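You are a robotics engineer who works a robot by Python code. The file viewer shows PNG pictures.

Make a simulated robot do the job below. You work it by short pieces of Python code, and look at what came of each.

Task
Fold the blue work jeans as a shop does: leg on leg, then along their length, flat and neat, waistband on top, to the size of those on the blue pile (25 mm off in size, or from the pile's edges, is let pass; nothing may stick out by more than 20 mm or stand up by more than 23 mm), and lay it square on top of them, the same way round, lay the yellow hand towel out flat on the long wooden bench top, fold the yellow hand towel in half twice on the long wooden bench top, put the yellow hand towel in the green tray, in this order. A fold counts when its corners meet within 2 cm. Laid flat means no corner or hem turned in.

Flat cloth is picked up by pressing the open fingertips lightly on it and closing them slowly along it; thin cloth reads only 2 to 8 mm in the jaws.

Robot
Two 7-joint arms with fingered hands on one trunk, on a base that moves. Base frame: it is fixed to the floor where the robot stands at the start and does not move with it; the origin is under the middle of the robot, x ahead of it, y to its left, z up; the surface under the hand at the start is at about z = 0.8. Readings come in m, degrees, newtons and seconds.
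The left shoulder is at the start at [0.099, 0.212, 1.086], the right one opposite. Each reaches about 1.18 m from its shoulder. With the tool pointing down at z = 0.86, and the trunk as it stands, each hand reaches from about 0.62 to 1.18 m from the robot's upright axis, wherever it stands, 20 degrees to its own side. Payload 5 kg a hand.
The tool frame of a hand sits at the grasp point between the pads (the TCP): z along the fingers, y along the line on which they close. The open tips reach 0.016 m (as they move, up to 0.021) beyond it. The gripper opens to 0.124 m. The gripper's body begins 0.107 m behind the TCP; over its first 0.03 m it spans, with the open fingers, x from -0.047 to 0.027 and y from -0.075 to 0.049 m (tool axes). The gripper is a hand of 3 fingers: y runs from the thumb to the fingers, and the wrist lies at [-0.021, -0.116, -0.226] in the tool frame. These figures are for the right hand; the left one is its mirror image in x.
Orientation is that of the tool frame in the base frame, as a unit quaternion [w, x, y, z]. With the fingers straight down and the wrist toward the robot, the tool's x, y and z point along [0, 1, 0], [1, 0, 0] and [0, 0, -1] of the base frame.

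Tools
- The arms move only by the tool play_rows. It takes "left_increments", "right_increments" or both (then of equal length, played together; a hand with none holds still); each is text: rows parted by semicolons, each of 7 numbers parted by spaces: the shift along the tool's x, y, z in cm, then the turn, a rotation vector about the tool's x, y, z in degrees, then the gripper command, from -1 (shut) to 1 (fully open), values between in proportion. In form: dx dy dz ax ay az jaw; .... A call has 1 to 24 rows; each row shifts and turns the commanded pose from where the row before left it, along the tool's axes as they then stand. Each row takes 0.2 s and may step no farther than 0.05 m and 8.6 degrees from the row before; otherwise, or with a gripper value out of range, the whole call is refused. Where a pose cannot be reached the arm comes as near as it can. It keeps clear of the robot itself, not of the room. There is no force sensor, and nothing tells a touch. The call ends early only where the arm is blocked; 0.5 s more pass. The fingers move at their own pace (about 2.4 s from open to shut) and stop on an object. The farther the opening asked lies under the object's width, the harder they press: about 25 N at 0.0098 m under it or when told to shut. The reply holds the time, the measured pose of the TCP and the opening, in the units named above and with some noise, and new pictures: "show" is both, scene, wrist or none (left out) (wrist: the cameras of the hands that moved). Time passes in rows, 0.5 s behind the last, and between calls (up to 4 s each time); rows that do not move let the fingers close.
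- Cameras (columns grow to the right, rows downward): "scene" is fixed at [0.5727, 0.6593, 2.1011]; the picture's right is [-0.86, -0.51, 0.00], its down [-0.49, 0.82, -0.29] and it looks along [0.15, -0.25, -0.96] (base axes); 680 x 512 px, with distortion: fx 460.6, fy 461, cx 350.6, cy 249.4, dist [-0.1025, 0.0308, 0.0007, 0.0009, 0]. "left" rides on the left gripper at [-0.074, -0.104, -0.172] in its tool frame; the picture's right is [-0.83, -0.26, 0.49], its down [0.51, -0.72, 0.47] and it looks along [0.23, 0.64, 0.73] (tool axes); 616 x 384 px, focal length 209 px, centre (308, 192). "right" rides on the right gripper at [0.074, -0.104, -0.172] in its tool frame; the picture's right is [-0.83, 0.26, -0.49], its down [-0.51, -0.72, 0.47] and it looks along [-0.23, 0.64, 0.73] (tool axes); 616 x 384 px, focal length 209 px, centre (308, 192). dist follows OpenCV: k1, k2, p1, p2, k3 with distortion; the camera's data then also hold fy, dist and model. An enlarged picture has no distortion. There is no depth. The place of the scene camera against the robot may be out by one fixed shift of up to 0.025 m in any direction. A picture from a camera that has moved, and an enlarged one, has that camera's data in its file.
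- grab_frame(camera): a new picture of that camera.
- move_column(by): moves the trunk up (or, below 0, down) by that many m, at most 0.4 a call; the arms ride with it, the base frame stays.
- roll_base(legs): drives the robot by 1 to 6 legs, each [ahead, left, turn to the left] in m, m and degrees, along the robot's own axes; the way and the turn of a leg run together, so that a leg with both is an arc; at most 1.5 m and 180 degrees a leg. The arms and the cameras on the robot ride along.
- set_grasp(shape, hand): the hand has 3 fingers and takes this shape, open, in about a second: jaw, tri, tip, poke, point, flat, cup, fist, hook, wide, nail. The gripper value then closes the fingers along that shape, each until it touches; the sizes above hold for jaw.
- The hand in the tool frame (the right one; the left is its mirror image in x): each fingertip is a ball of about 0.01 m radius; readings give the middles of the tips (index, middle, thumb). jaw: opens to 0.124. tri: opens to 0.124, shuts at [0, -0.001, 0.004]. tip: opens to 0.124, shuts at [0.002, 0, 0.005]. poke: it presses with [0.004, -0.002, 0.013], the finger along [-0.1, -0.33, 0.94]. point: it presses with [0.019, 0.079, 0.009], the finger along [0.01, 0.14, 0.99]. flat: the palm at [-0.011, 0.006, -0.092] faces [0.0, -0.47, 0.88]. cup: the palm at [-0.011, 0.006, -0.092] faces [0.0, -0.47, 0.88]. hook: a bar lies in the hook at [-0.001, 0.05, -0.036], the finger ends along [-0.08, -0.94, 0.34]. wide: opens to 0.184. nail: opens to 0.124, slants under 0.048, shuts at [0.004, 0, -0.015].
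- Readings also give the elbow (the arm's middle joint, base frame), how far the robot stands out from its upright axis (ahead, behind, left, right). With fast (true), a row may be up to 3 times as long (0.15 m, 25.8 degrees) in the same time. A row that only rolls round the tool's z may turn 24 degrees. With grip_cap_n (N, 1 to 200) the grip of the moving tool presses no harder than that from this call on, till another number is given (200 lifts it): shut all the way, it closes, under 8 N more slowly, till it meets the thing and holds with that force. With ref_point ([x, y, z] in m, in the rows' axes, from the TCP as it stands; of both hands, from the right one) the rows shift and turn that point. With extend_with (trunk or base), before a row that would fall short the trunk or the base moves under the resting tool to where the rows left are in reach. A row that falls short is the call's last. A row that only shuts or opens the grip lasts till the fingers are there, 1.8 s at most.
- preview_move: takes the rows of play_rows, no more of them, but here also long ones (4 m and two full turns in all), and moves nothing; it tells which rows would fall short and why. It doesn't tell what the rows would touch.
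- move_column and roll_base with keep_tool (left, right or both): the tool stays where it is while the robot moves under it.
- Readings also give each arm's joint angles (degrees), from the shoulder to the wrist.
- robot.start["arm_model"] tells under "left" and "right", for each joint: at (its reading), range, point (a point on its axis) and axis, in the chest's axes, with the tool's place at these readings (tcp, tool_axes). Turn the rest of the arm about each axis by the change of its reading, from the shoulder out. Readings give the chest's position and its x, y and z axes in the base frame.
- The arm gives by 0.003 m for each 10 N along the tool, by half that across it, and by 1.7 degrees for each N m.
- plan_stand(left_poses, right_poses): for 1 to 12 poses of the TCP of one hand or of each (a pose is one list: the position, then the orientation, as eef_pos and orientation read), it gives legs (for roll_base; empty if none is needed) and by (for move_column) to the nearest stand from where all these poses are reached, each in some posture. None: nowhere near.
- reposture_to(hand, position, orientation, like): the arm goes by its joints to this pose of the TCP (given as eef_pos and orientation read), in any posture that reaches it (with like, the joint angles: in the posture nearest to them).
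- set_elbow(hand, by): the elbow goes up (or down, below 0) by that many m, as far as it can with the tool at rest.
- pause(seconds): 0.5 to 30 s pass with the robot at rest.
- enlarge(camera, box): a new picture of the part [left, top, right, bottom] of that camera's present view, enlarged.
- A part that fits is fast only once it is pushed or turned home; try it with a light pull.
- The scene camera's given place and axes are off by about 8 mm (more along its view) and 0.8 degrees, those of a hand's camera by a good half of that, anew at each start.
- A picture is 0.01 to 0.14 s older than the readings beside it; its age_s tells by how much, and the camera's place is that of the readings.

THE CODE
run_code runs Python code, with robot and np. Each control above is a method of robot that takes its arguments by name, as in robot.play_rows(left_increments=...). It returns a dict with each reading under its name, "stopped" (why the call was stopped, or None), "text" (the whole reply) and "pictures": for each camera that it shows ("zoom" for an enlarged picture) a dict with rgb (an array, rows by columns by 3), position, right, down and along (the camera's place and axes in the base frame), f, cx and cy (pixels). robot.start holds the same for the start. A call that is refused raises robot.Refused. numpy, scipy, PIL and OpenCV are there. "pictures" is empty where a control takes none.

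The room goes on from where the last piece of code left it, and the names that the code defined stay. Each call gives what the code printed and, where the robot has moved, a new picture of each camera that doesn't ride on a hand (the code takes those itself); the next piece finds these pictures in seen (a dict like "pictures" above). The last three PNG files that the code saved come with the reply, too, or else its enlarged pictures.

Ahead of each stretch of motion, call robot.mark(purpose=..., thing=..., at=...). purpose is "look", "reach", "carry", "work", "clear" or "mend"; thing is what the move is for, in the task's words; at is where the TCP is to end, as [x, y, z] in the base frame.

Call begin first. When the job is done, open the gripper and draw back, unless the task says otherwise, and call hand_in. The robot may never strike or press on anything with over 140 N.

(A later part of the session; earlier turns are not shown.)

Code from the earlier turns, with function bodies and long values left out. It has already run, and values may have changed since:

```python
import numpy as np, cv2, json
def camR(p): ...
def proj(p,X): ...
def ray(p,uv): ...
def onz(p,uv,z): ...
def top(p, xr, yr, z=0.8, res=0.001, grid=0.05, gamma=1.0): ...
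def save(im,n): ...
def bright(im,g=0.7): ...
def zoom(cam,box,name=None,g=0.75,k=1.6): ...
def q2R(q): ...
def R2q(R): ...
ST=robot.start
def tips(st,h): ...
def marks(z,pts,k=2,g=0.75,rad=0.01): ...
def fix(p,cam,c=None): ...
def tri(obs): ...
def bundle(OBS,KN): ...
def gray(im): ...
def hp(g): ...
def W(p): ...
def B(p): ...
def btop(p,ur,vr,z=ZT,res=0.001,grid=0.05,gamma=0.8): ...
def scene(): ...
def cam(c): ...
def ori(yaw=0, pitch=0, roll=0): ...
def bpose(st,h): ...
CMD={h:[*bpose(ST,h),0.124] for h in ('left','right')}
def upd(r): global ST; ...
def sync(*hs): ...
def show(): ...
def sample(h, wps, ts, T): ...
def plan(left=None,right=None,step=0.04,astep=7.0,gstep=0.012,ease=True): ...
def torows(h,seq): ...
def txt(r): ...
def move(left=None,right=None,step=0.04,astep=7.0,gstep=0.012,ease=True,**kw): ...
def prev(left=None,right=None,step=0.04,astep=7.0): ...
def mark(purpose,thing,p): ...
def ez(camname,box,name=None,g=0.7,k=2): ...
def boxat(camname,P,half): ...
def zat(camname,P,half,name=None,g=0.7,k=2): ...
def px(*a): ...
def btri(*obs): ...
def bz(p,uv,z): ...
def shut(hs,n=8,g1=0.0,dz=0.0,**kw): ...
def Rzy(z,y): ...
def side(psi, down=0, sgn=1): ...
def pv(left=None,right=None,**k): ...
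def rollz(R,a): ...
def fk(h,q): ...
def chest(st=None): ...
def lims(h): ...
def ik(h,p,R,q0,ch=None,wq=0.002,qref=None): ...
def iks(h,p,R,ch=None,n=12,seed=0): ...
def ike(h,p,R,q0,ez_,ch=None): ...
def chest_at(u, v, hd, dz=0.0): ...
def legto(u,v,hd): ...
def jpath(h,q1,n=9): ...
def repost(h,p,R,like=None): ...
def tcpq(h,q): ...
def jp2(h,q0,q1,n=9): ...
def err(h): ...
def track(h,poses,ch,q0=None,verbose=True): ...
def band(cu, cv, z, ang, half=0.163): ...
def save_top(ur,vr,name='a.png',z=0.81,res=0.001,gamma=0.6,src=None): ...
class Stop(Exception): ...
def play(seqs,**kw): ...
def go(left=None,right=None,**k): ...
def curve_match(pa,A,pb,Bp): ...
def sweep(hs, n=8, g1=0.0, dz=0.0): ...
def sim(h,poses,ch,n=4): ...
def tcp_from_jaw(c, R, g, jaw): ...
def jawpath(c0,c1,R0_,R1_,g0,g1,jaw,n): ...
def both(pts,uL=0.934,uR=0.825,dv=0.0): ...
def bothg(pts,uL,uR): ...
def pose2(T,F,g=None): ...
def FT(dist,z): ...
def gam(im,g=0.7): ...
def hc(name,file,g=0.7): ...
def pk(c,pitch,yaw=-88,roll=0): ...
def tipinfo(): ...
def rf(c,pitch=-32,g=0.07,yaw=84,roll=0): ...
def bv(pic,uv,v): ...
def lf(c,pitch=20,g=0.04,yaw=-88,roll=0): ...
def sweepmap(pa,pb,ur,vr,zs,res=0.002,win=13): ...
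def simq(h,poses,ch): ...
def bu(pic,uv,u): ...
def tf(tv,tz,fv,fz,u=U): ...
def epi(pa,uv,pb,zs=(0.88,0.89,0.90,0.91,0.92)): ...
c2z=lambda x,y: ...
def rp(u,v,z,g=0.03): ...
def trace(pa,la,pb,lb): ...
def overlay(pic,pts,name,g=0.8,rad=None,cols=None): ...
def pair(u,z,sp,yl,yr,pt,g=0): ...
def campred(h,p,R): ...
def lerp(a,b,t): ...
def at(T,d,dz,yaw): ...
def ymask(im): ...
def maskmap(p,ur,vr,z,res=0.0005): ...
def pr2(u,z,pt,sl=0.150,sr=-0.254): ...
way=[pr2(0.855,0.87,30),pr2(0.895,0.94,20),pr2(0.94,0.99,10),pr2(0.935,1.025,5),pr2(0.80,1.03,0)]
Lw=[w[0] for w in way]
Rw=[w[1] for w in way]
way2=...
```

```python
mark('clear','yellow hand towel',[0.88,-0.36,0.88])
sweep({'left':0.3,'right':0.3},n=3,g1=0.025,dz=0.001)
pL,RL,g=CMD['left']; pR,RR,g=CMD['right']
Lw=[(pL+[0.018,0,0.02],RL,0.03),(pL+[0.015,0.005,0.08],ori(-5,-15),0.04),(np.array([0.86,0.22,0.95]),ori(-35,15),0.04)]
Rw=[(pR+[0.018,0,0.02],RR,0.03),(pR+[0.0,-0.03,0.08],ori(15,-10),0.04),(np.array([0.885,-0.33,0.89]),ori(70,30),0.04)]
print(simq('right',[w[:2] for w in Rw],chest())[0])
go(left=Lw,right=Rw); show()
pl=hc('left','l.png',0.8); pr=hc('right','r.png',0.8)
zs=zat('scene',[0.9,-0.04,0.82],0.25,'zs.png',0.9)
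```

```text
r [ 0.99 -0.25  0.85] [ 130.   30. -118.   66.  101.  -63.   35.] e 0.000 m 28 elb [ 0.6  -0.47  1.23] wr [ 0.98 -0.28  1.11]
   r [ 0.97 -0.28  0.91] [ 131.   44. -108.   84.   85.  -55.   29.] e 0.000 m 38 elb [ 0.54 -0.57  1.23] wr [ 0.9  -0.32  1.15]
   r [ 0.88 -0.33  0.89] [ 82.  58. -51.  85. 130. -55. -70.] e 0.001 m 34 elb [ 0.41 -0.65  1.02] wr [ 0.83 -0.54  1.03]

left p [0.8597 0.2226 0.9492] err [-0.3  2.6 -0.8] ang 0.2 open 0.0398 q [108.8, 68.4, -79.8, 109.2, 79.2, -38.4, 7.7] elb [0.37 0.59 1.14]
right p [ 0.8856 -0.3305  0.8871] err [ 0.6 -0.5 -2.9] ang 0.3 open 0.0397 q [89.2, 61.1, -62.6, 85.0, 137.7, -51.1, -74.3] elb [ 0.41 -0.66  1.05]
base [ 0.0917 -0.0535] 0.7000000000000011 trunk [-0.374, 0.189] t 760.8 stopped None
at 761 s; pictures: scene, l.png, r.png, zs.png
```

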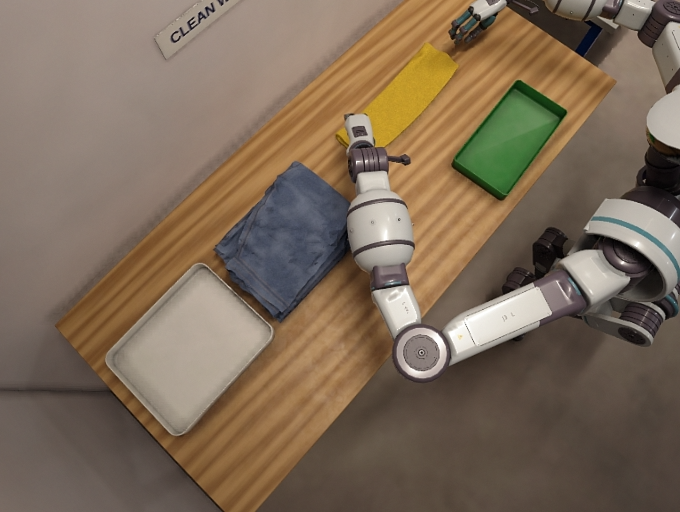

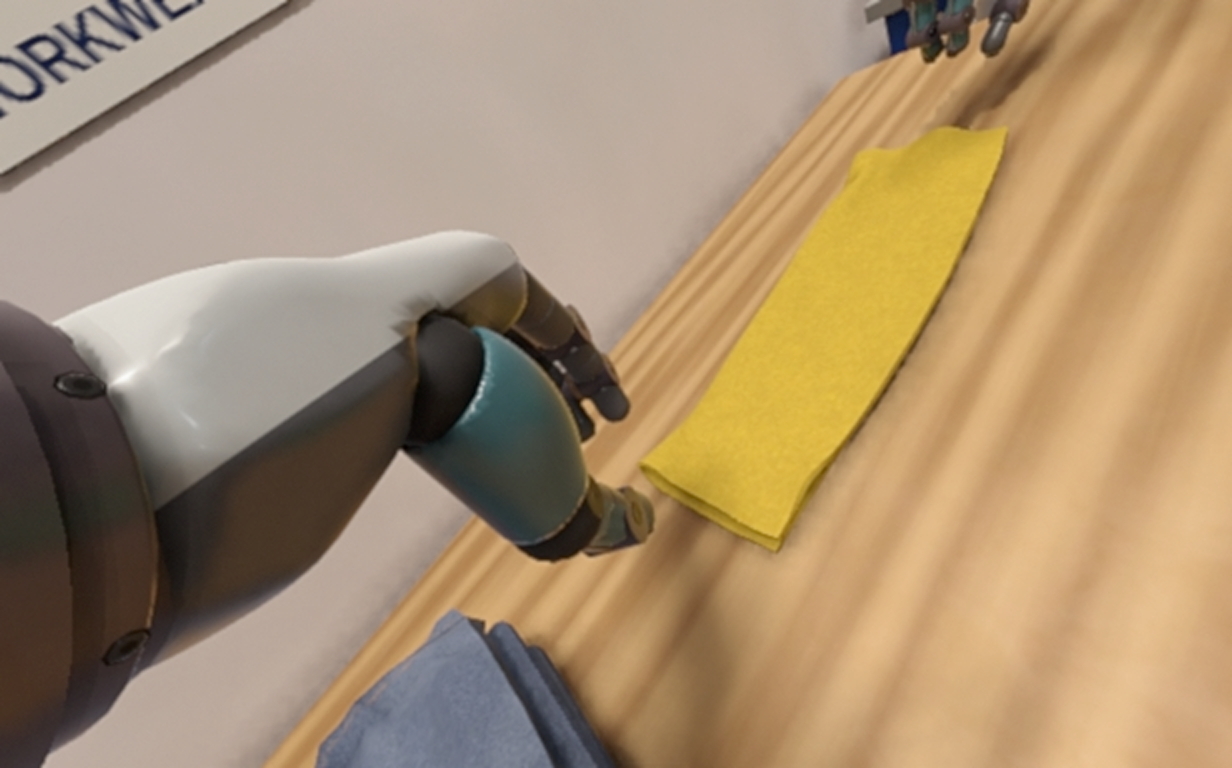

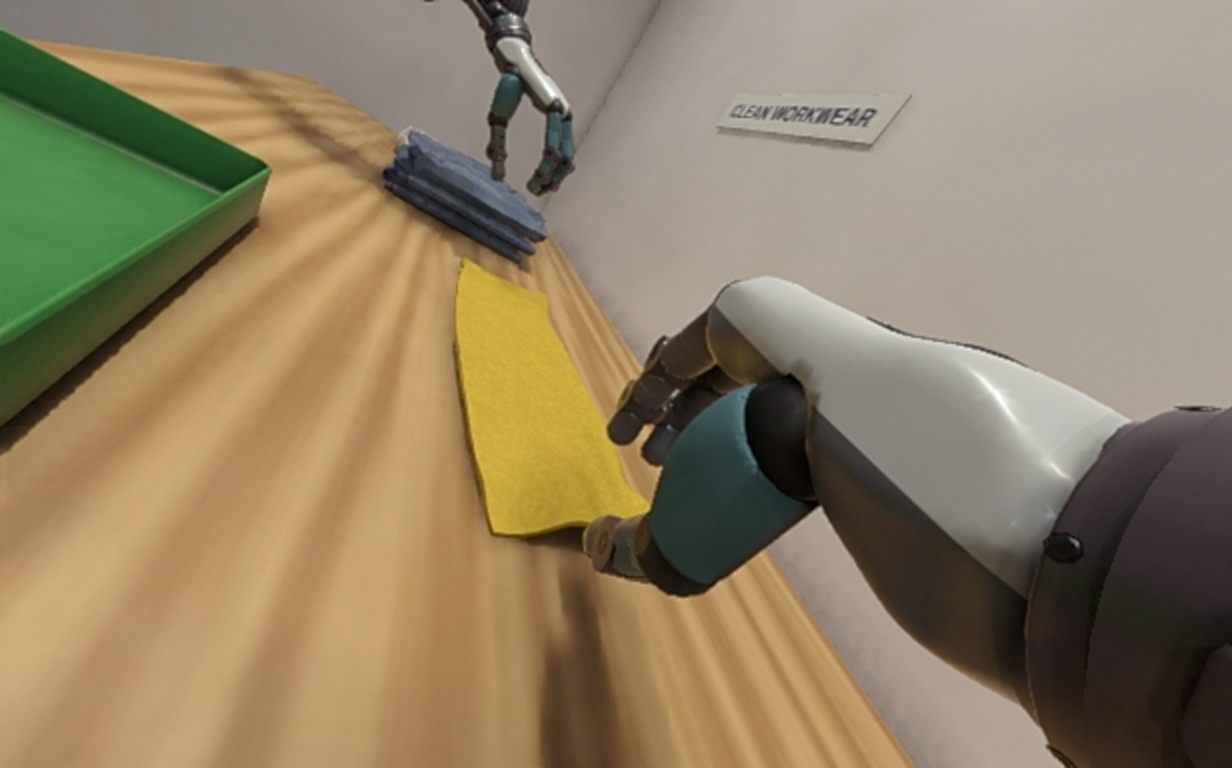

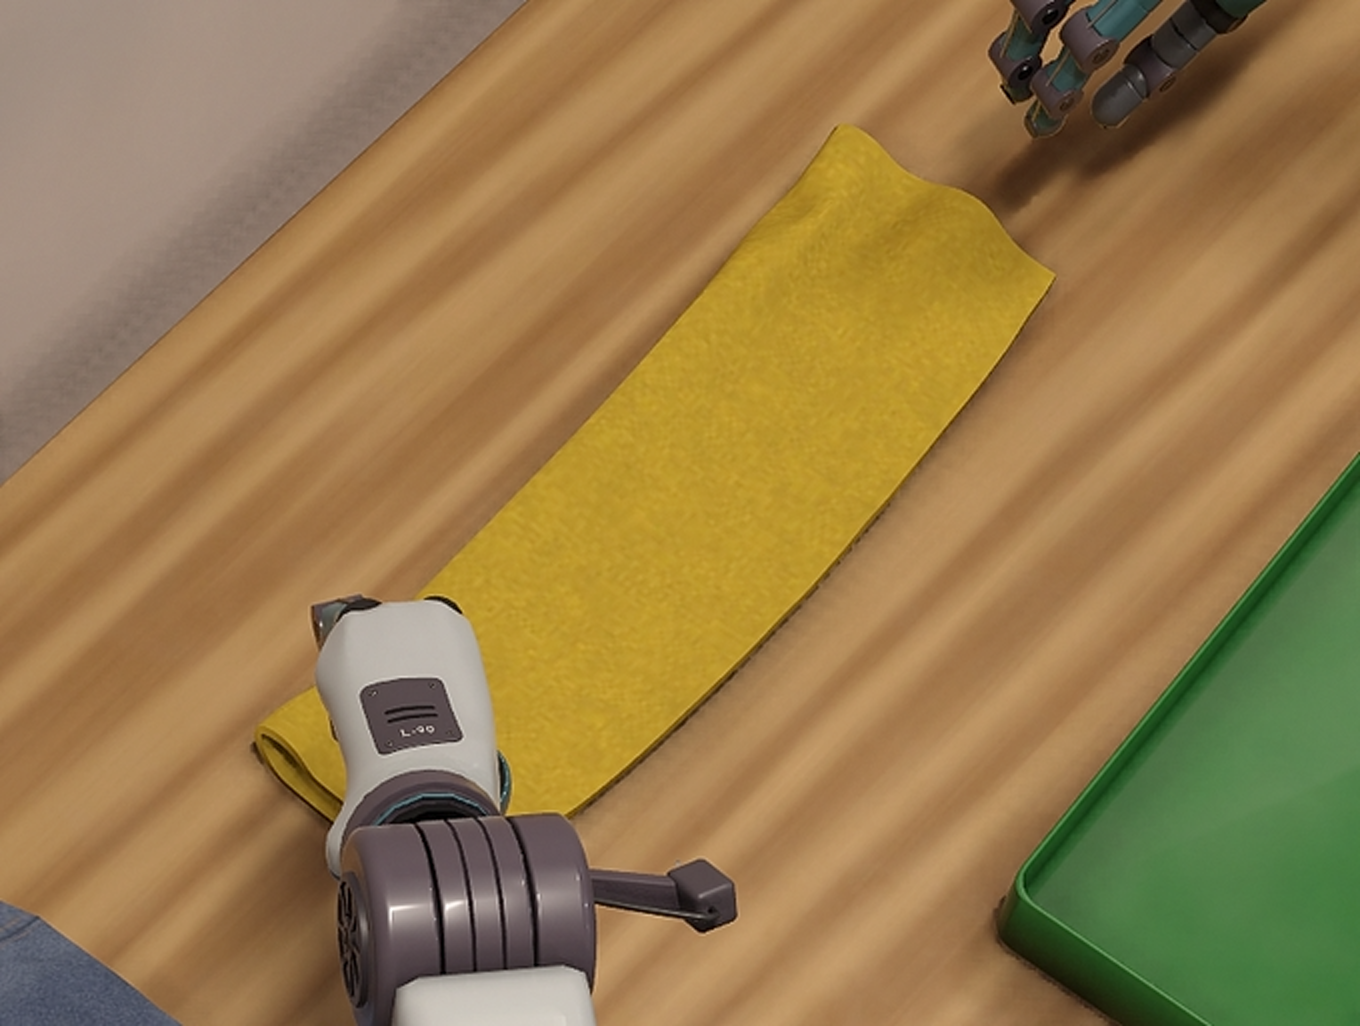

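```python
z1=zat('right',[0.88,-0.28,0.81],0.06,'z1.png',0.6)
z3=zat('left',[0.89,0.17,0.81],0.08,'z3.png',0.8)
save(btop(zs,(0.75,1.1),(-0.35,0.25),z=0.809,res=0.0005,gamma=0.9),'top.png')
```

```text
at 761 s; pictures: z1.png, z3.png, top.png
```

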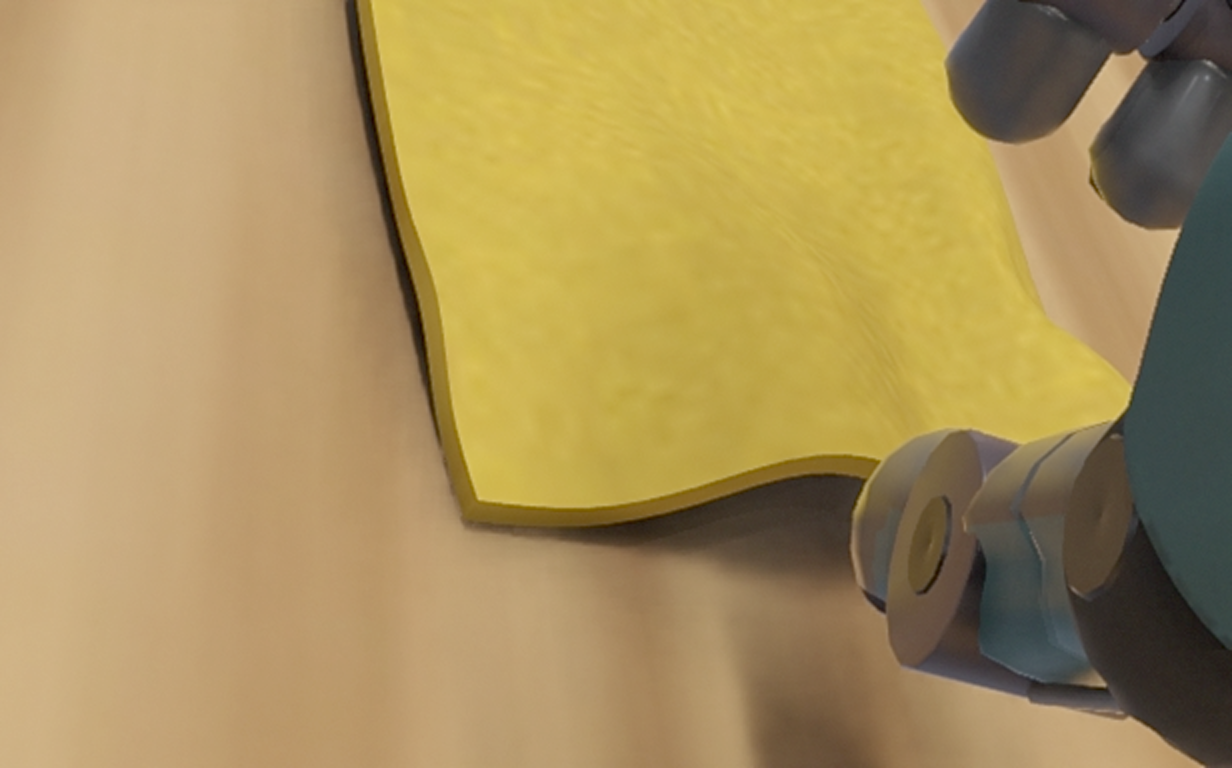

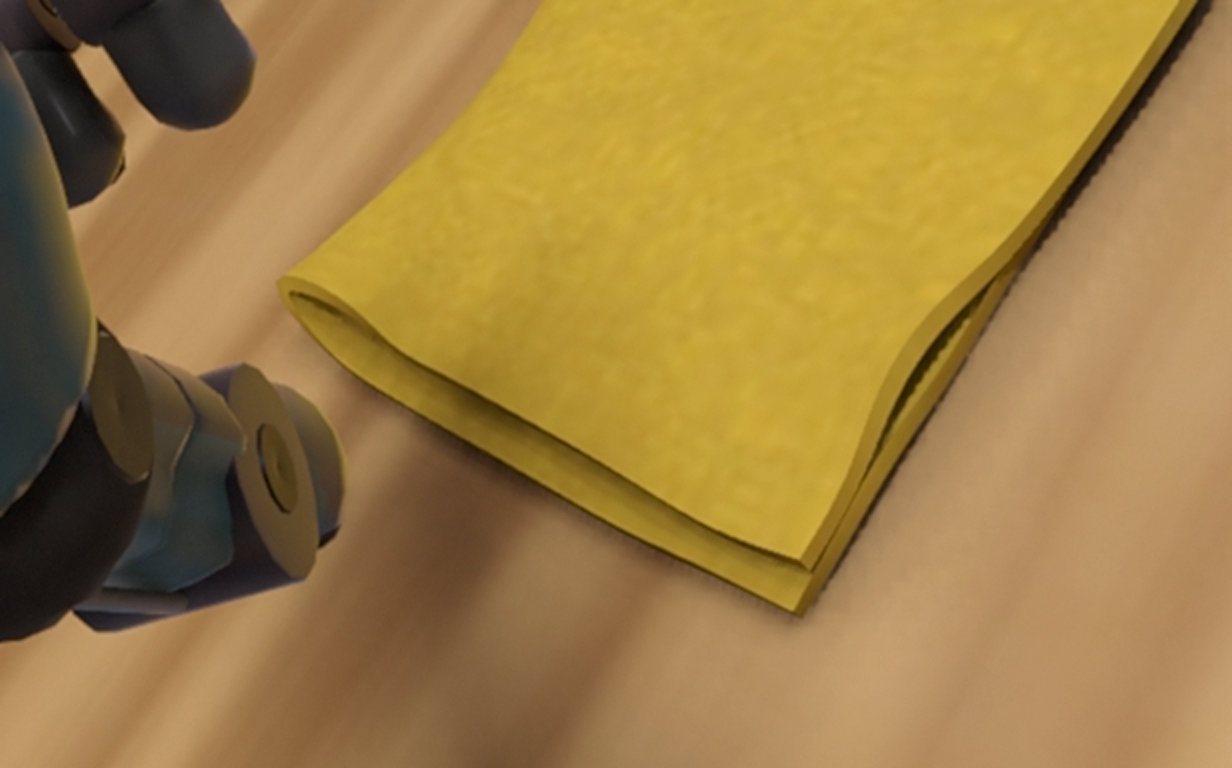

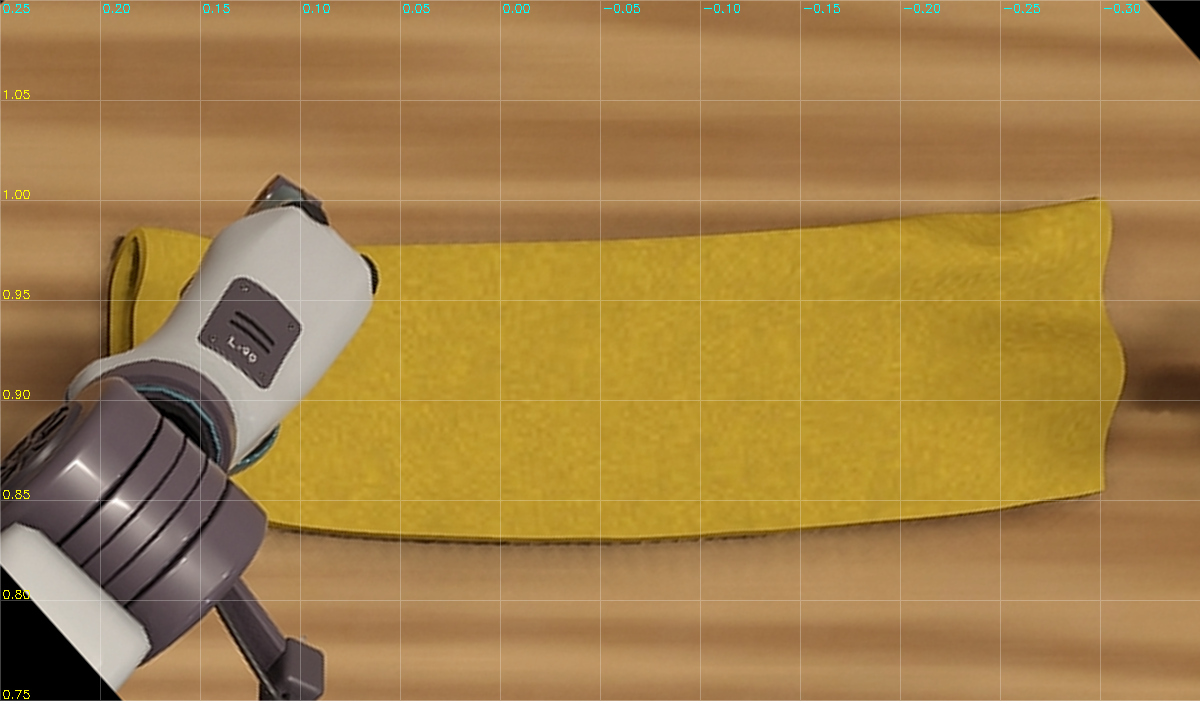

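```python
w=(np.array([0.985,-0.375,0.858]),ori(88,42),0.03)
print(simq('right',[w[:2]],chest())[0]); pos,f=campred('right',w[0],w[1]); print(pos,f((0.92,-0.29,0.81)),f((0.86,-0.29,0.81)))
print(pv(None,[w]))
```

```text
r [ 0.98 -0.38  0.86] [  99.   26.  -30.   14.  115. -104. -102.] e 0.004 m 11 elb [ 0.59 -0.46  1.04] wr [ 1.   -0.61  0.95]

[ 0.9043 -0.5647  0.9162] [241. 215.] [198. 192.]
5 rows: every row is in reach
at 761 s; pictures: scene
```

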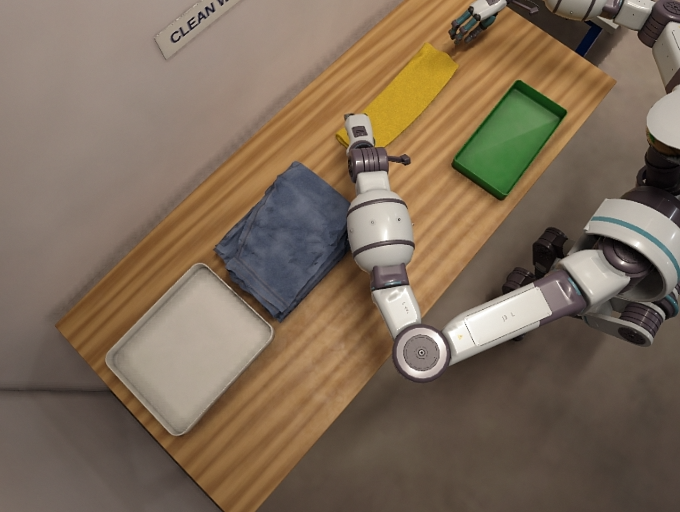

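```python
w=(np.array([0.93,-0.365,0.845]),ori(76,42),0.03)
print(simq('right',[w[:2]],chest())[0]); pos,f=campred('right',w[0],w[1]); print(pos,f((0.92,-0.29,0.81)),f((0.86,-0.29,0.81)))
mark('look','yellow hand towel',w[0])
go(right=[w]); show()
z1=zat('right',[0.91,-0.28,0.81],0.055,'z1.png',0.5)
```

```text
r [ 0.93 -0.36  0.84] [ 72.  39. -21.  61. 120. -81. -82.] e 0.000 m 34 elb [ 0.45 -0.55  0.91] wr [ 0.89 -0.6   0.94]

[ 0.8117 -0.5338  0.9032] [272. 225.] [229. 206.]
left p [0.8613 0.2215 0.9504] err [1.3 1.5 0.4] ang 0.2 open 0.0398 q [108.8, 68.4, -79.8, 109.2, 79.2, -38.4, 7.8] elb [0.37 0.6  1.14]
right p [ 0.932  -0.3641  0.8439] err [ 2.   0.9 -1.1] ang 0.1 open 0.0336 q [82.3, 48.7, -49.8, 60.7, 144.3, -70.8, -91.1] elb [ 0.46 -0.6   0.99]
base [ 0.0916 -0.0534] 0.7000000000000011 trunk [-0.374, 0.189] t 761.9 stopped None
at 762 s; pictures: scene, z1.png
```

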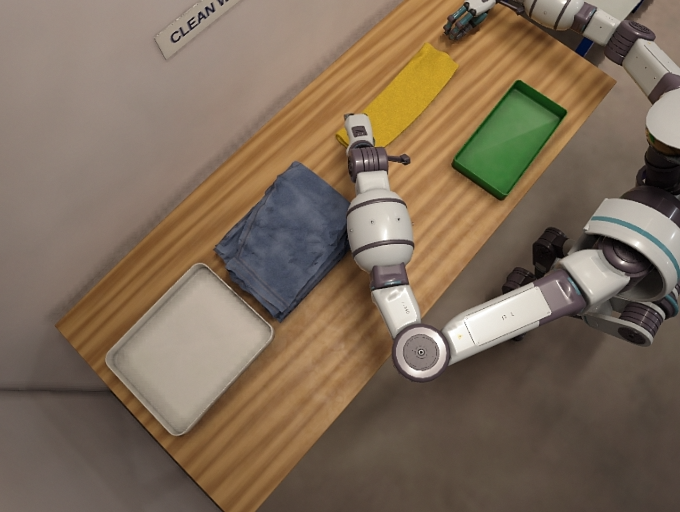

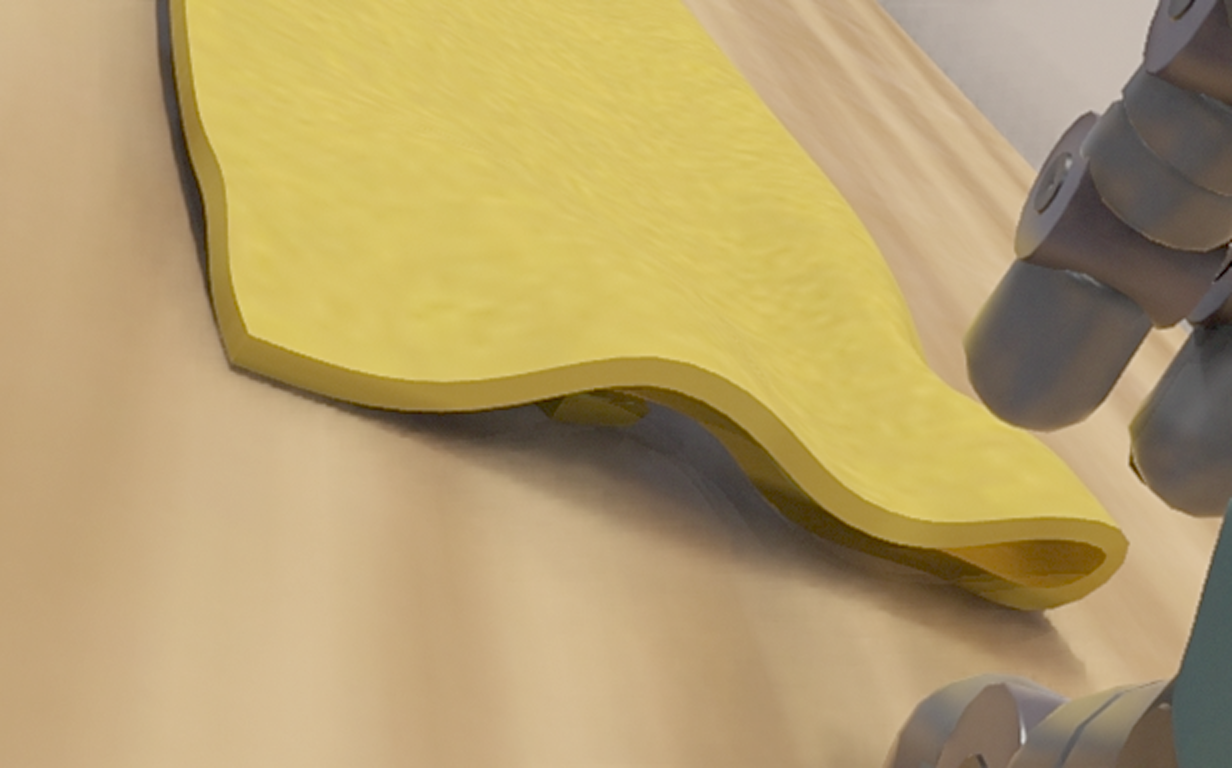

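```python
z2=zat('right',[0.92,-0.27,0.808],0.03,'z2.png',0.35)
for q,z in [((600,426),0.801),((645,412),0.803),((540,403),0.808),((236,366),0.801),((1040,609),0.803),((790,520),0.806),((730,450),0.812)]: print(q,bz(z1,q,z).round(4))
print('arch top',btri((z1,(640,357)),(zs,(972,196))))
print('corner',btri((z1,(247,334)),(zs,(1055,276))))
print('fold end',btri((z1,(1122,530)),(zs,(840,124))))
```

```text
(600, 426) [ 0.913  -0.2725  0.801 ]
(645, 412) [ 0.9209 -0.2654  0.803 ]
(540, 403) [ 0.8966 -0.2905  0.808 ]
(236, 366) [ 0.8572 -0.2999  0.801 ]
(1040, 609) [ 0.9946 -0.2767  0.803 ]
(790, 520) [ 0.9392 -0.2898  0.806 ]
(730, 450) [ 0.9251 -0.2892  0.812 ]
arch top (array([ 0.9079, -0.2965,  0.824 ]), [array([40.,  1.]), array([5., 9.])])
corner (array([ 0.8557, -0.3028,  0.8066]), [array([-1., -0.]), array([-0., -0.])])
fold end (array([ 0.9927, -0.287 ,  0.8251]), [array([ 6., -0.]), array([0., 2.])])
at 762 s; pictures: z2.png
```

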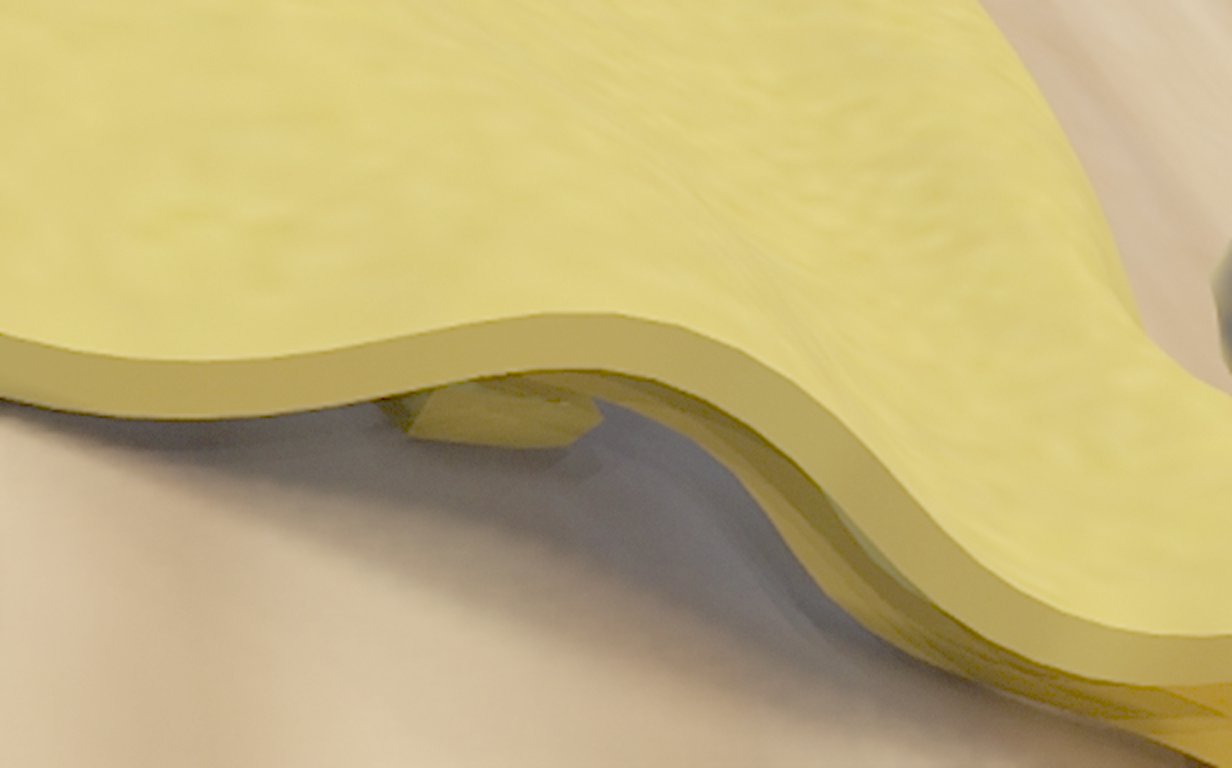

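```python
Rt=ori(80,42); g=0.05
def th(u,v,z=0.8145,R=None,gg=None): 
    R=Rt if R is None else R; gg=g if gg is None else gg
    return (tcp_from_jaw([u,v,z],R,gg,'t'),R,gg)
mark('mend','yellow hand towel',th(0.865,-0.28)[0])
go(right=[th(0.922,-0.335,0.817),th(0.922,-0.312)],step=0.015)
print([B(t).round(4) for t in tips(ST,'right')],err('right'))
go(right=[th(0.926,-0.278)],step=0.007)
print([B(t).round(4) for t in tips(ST,'right')],err('right')); show()
z1=zat('right',[0.91,-0.28,0.815],0.06,'z1.png',0.6)
z2=zat('scene',[0.91,-0.27,0.815],0.08,'z2.png',0.8)
```

```text
[array([ 0.9231, -0.2589,  0.8588]), array([ 0.9471, -0.2624,  0.8585]), array([ 0.9218, -0.3121,  0.8134])] [-0.     -0.0006 -0.0011]
[array([ 0.9272, -0.2254,  0.8593]), array([ 0.9512, -0.229 ,  0.859 ]), array([ 0.9263, -0.2795,  0.812 ])] [ 0.0001 -0.0012 -0.0005]
left p [0.8611 0.2215 0.9504] err [1.1 1.5 0.4] ang 0.2 open 0.0398 q [108.8, 68.4, -79.8, 109.2, 79.2, -38.3, 7.8] elb [0.37 0.6  1.14]
right p [ 0.9303 -0.2556  0.8396] err [ 0.1 -1.2 -0.5] ang 0.3 open 0.0491 q [82.0, 43.7, -50.7, 66.6, 140.0, -65.4, -87.6] elb [ 0.48 -0.57  0.96]
base [ 0.0916 -0.0535] 0.7000000000000011 trunk [-0.374, 0.189] t 765.3 stopped None
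at 765 s; pictures: scene, z1.png, z2.png
```

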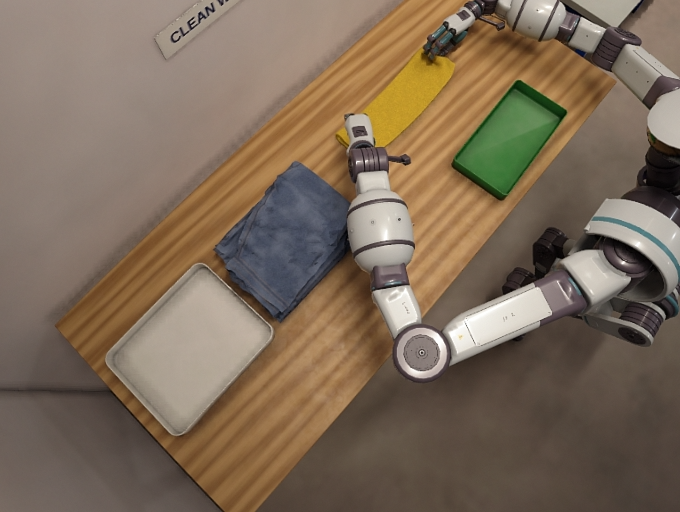

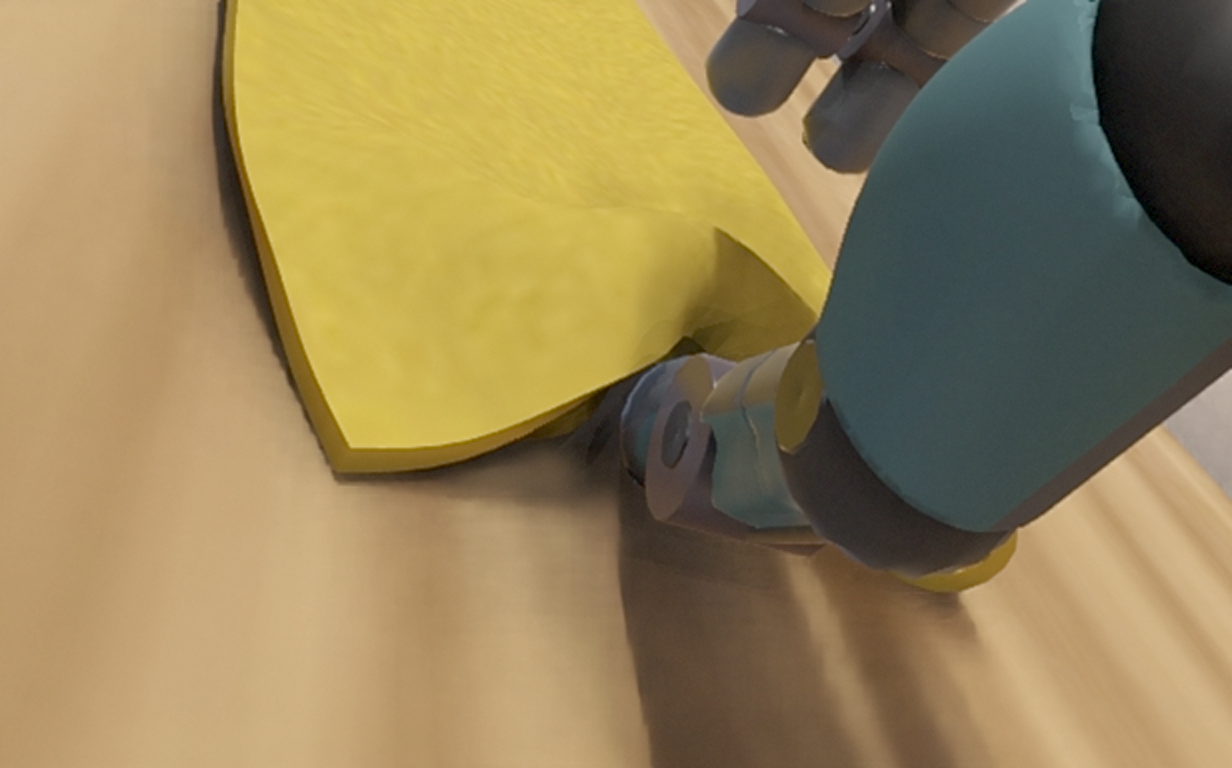

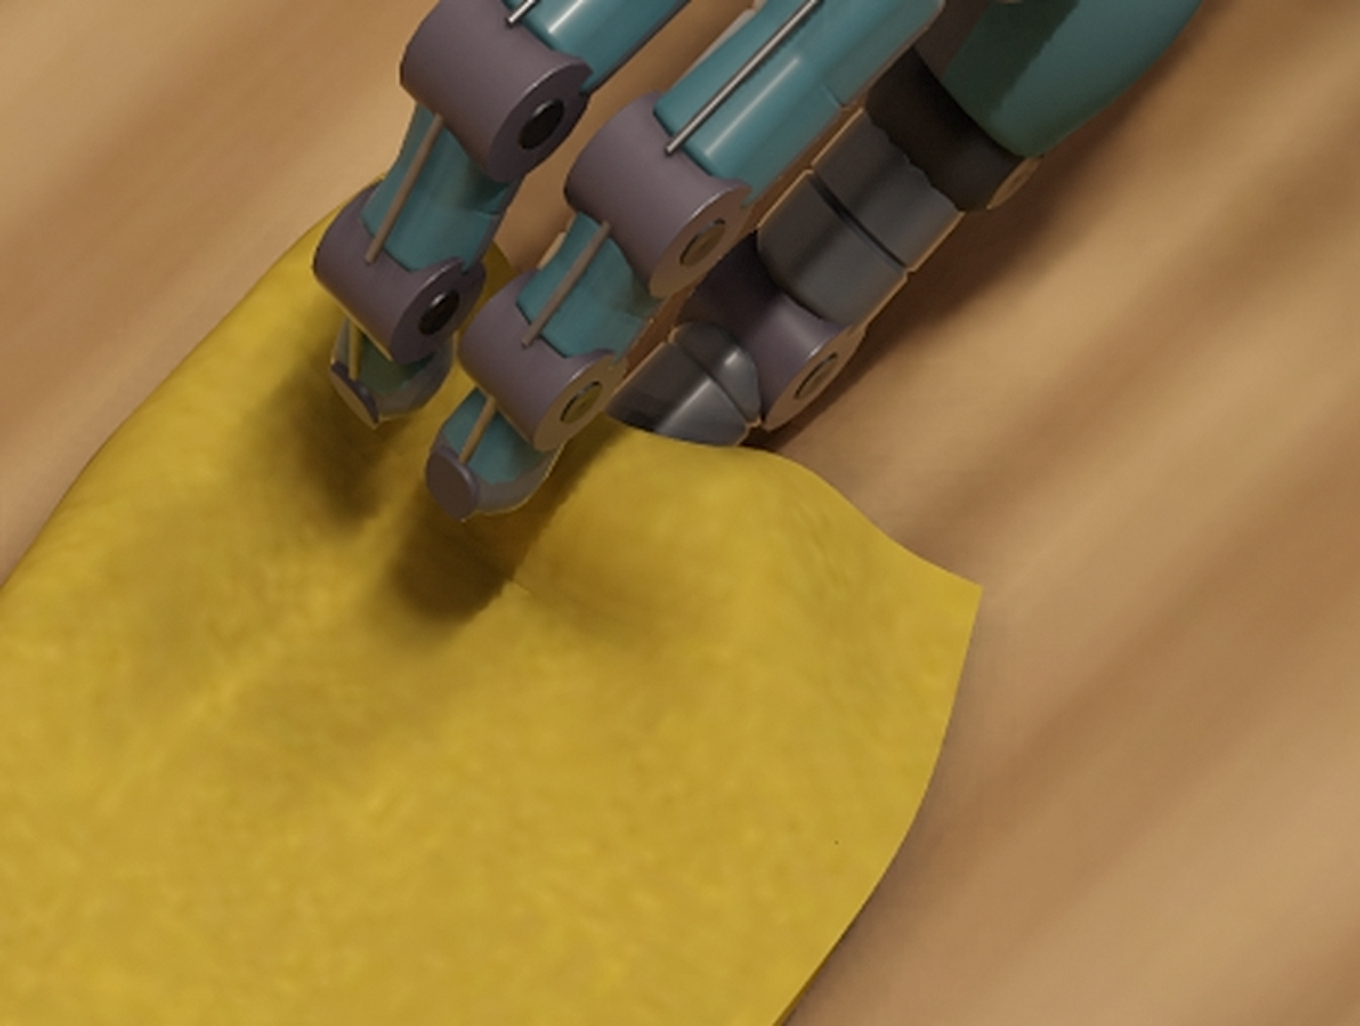

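```python
go(right=[th(0.926,-0.305,0.8145),th(0.935,-0.31,0.835)],step=0.01)
z1=zat('right',[0.92,-0.28,0.815],0.06,'z1.png',0.6)
z2=zat('scene',[0.92,-0.27,0.815],0.08,'z2.png',0.8)
show()
```

```text
left p [0.8613 0.2217 0.9502] err [1.3 1.7 0.2] ang 0.3 open 0.0398 q [108.6, 68.3, -79.9, 109.1, 79.1, -38.2, 7.8] elb [0.37 0.59 1.14]
right p [ 0.9405 -0.2881  0.8599] err [ 1.4 -1.7 -0.7] ang 0.2 open 0.05 q [83.8, 44.2, -49.8, 63.1, 140.4, -69.4, -87.6] elb [ 0.48 -0.58  0.98]
base [ 0.0916 -0.0534] 0.7000000000000011 trunk [-0.374, 0.189] t 766.9 stopped None
at 767 s; pictures: scene, z1.png, z2.png
```

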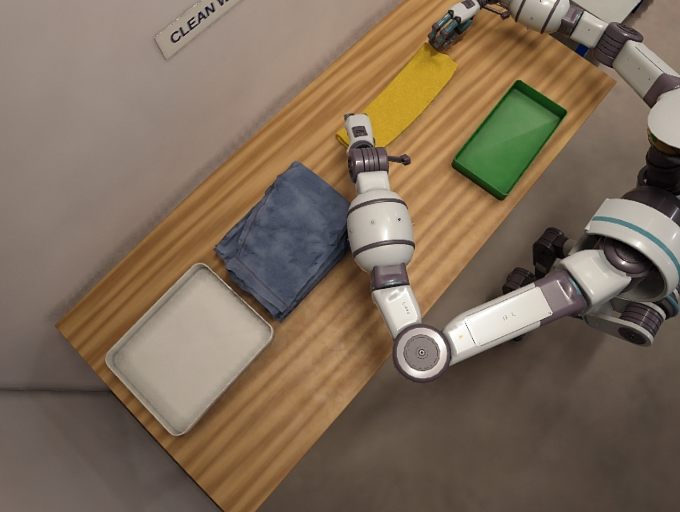

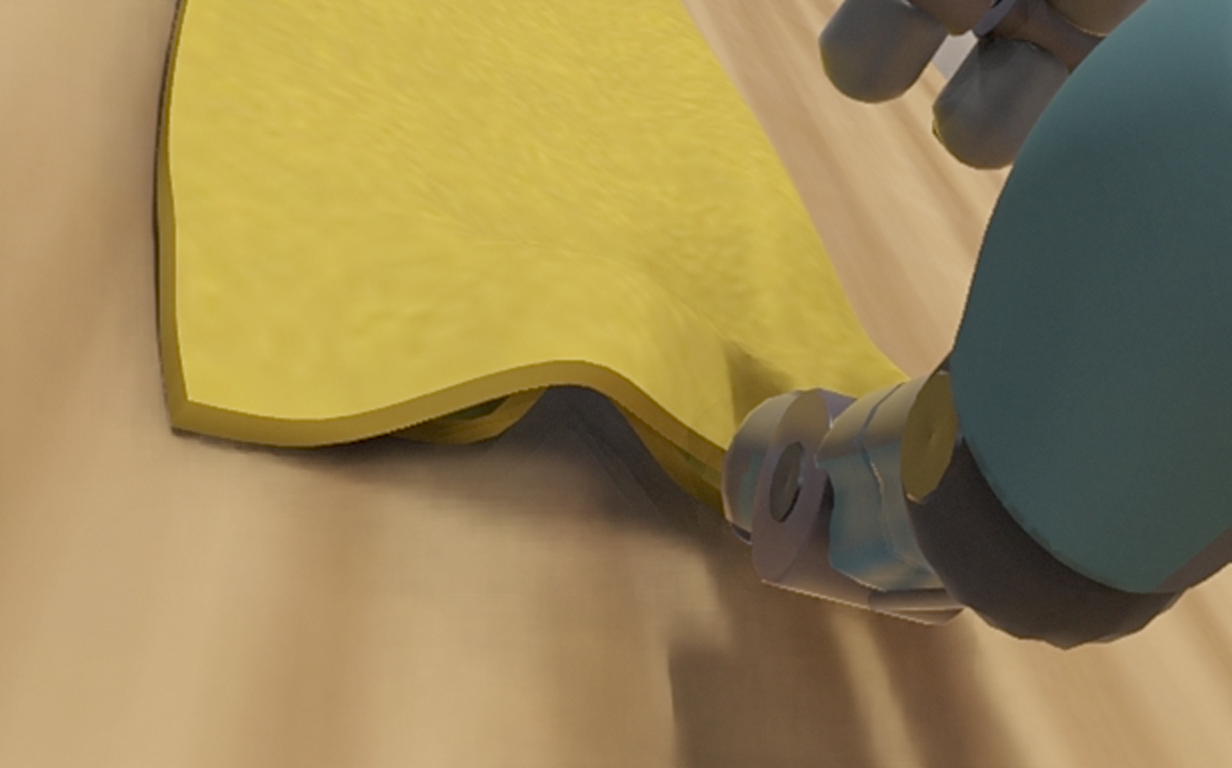

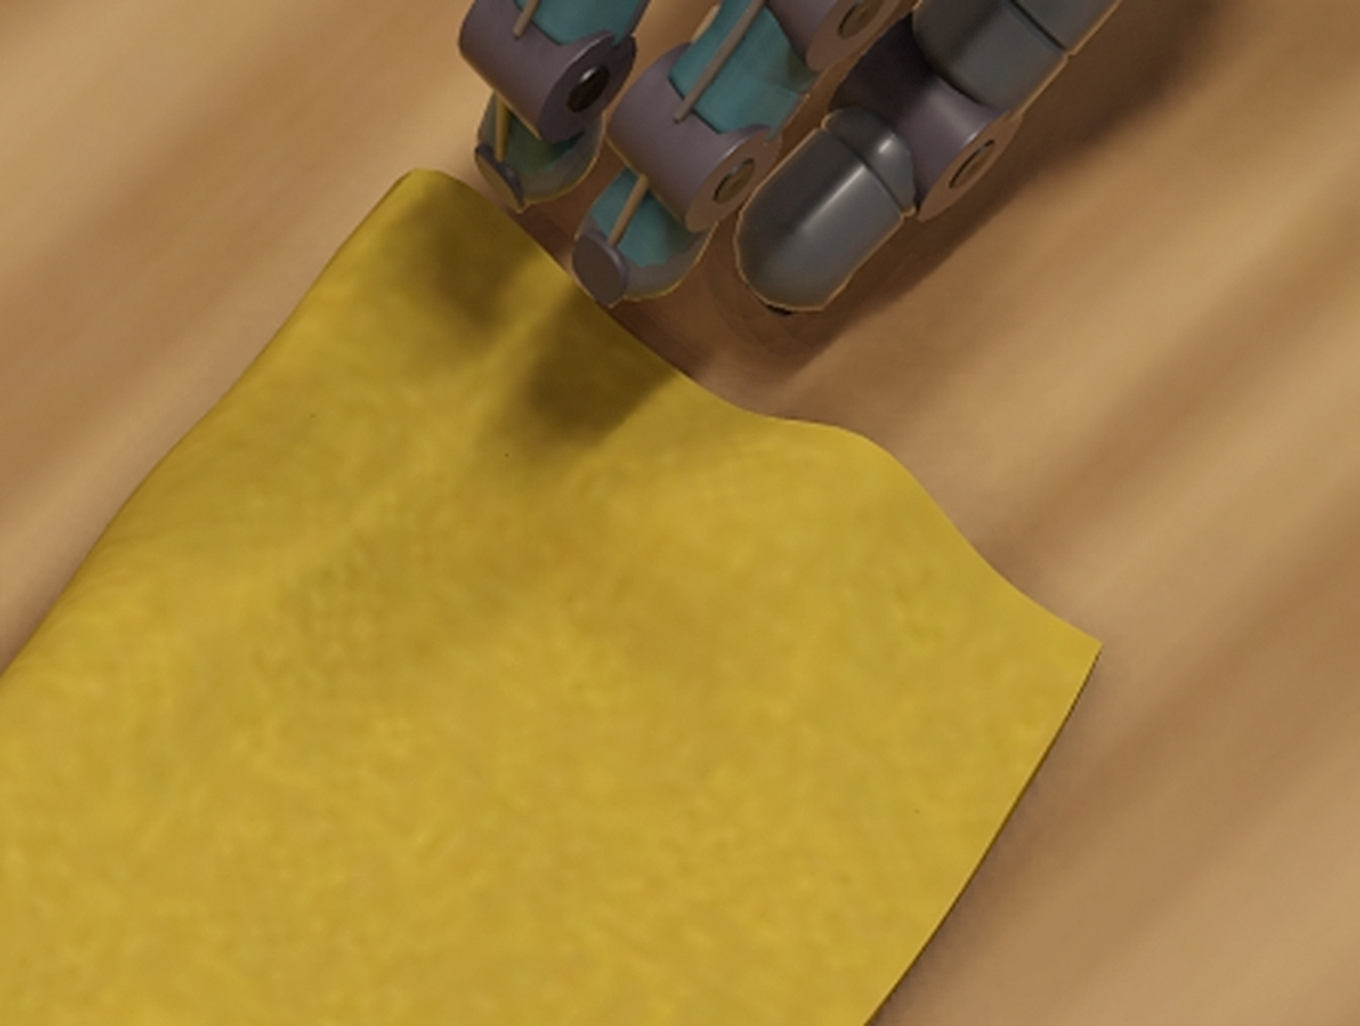

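```python
z3=zat('right',[0.905,-0.28,0.808],0.03,'z3.png',0.4)
for q,z in [((390,436),0.801),((490,440),0.801),((540,397),0.803),((172,430),0.801),((700,500),0.803)]: print(q,bz(z1,q,z).round(4))
print('corner',btri((z1,(187,401)),(z2,(1101,645))))
```

```text
(390, 436) [ 0.8892 -0.2897  0.801 ]
(490, 440) [ 0.9055 -0.2827  0.801 ]
(540, 397) [ 0.914  -0.2702  0.803 ]
(172, 430) [ 0.8597 -0.3028  0.801 ]
(700, 500) [ 0.9427 -0.2823  0.803 ]
corner (array([ 0.859 , -0.3039,  0.8063]), [array([-1., -0.]), array([-1., -1.])])
at 767 s; pictures: z3.png
```

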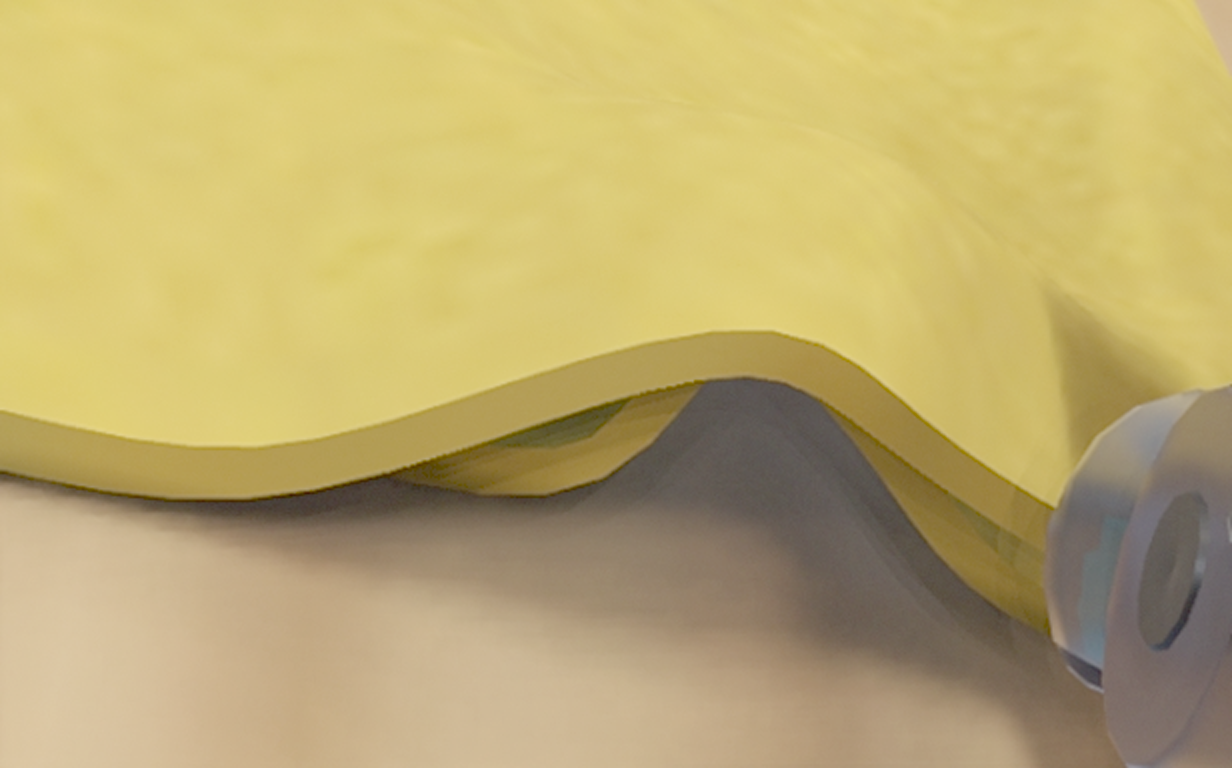

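```python
mark('work','yellow hand towel',th(0.875,-0.277)[0])
go(right=[th(0.90,-0.285,0.845),th(0.891,-0.274,0.83)],step=0.015)
go(right=[th(0.891,-0.274,0.8185),th(0.877,-0.277,0.8185)],step=0.005)
print([B(t).round(4) for t in tips(ST,'right')],err('right'))
go(right=[th(0.878,-0.28,0.835),th(0.93,-0.33,0.835)],step=0.015)
z1=zat('right',[0.91,-0.28,0.81],0.06,'z1.png',0.5)
z2=zat('scene',[0.92,-0.27,0.815],0.08,'z2.png',0.8)
show()
```

```text
[array([ 0.8791, -0.2234,  0.864 ]), array([ 0.9032, -0.227 ,  0.8637]), array([ 0.8776, -0.2761,  0.8194])] [ 0.0011 -0.0002  0.0002]
left p [0.8612 0.2215 0.9502] err [1.2 1.5 0.2] ang 0.2 open 0.0398 q [108.8, 68.4, -79.8, 109.2, 79.2, -38.4, 7.8] elb [0.37 0.59 1.14]
right p [ 0.935  -0.3076  0.8594] err [ 0.8 -1.3 -1.2] ang 0.2 open 0.0496 q [83.7, 45.4, -49.5, 62.8, 141.3, -70.8, -88.2] elb [ 0.48 -0.58  0.98]
base [ 0.0916 -0.0534] 0.7000000000000011 trunk [-0.374, 0.189] t 772.2 stopped None
at 772 s; pictures: scene, z1.png, z2.png
```

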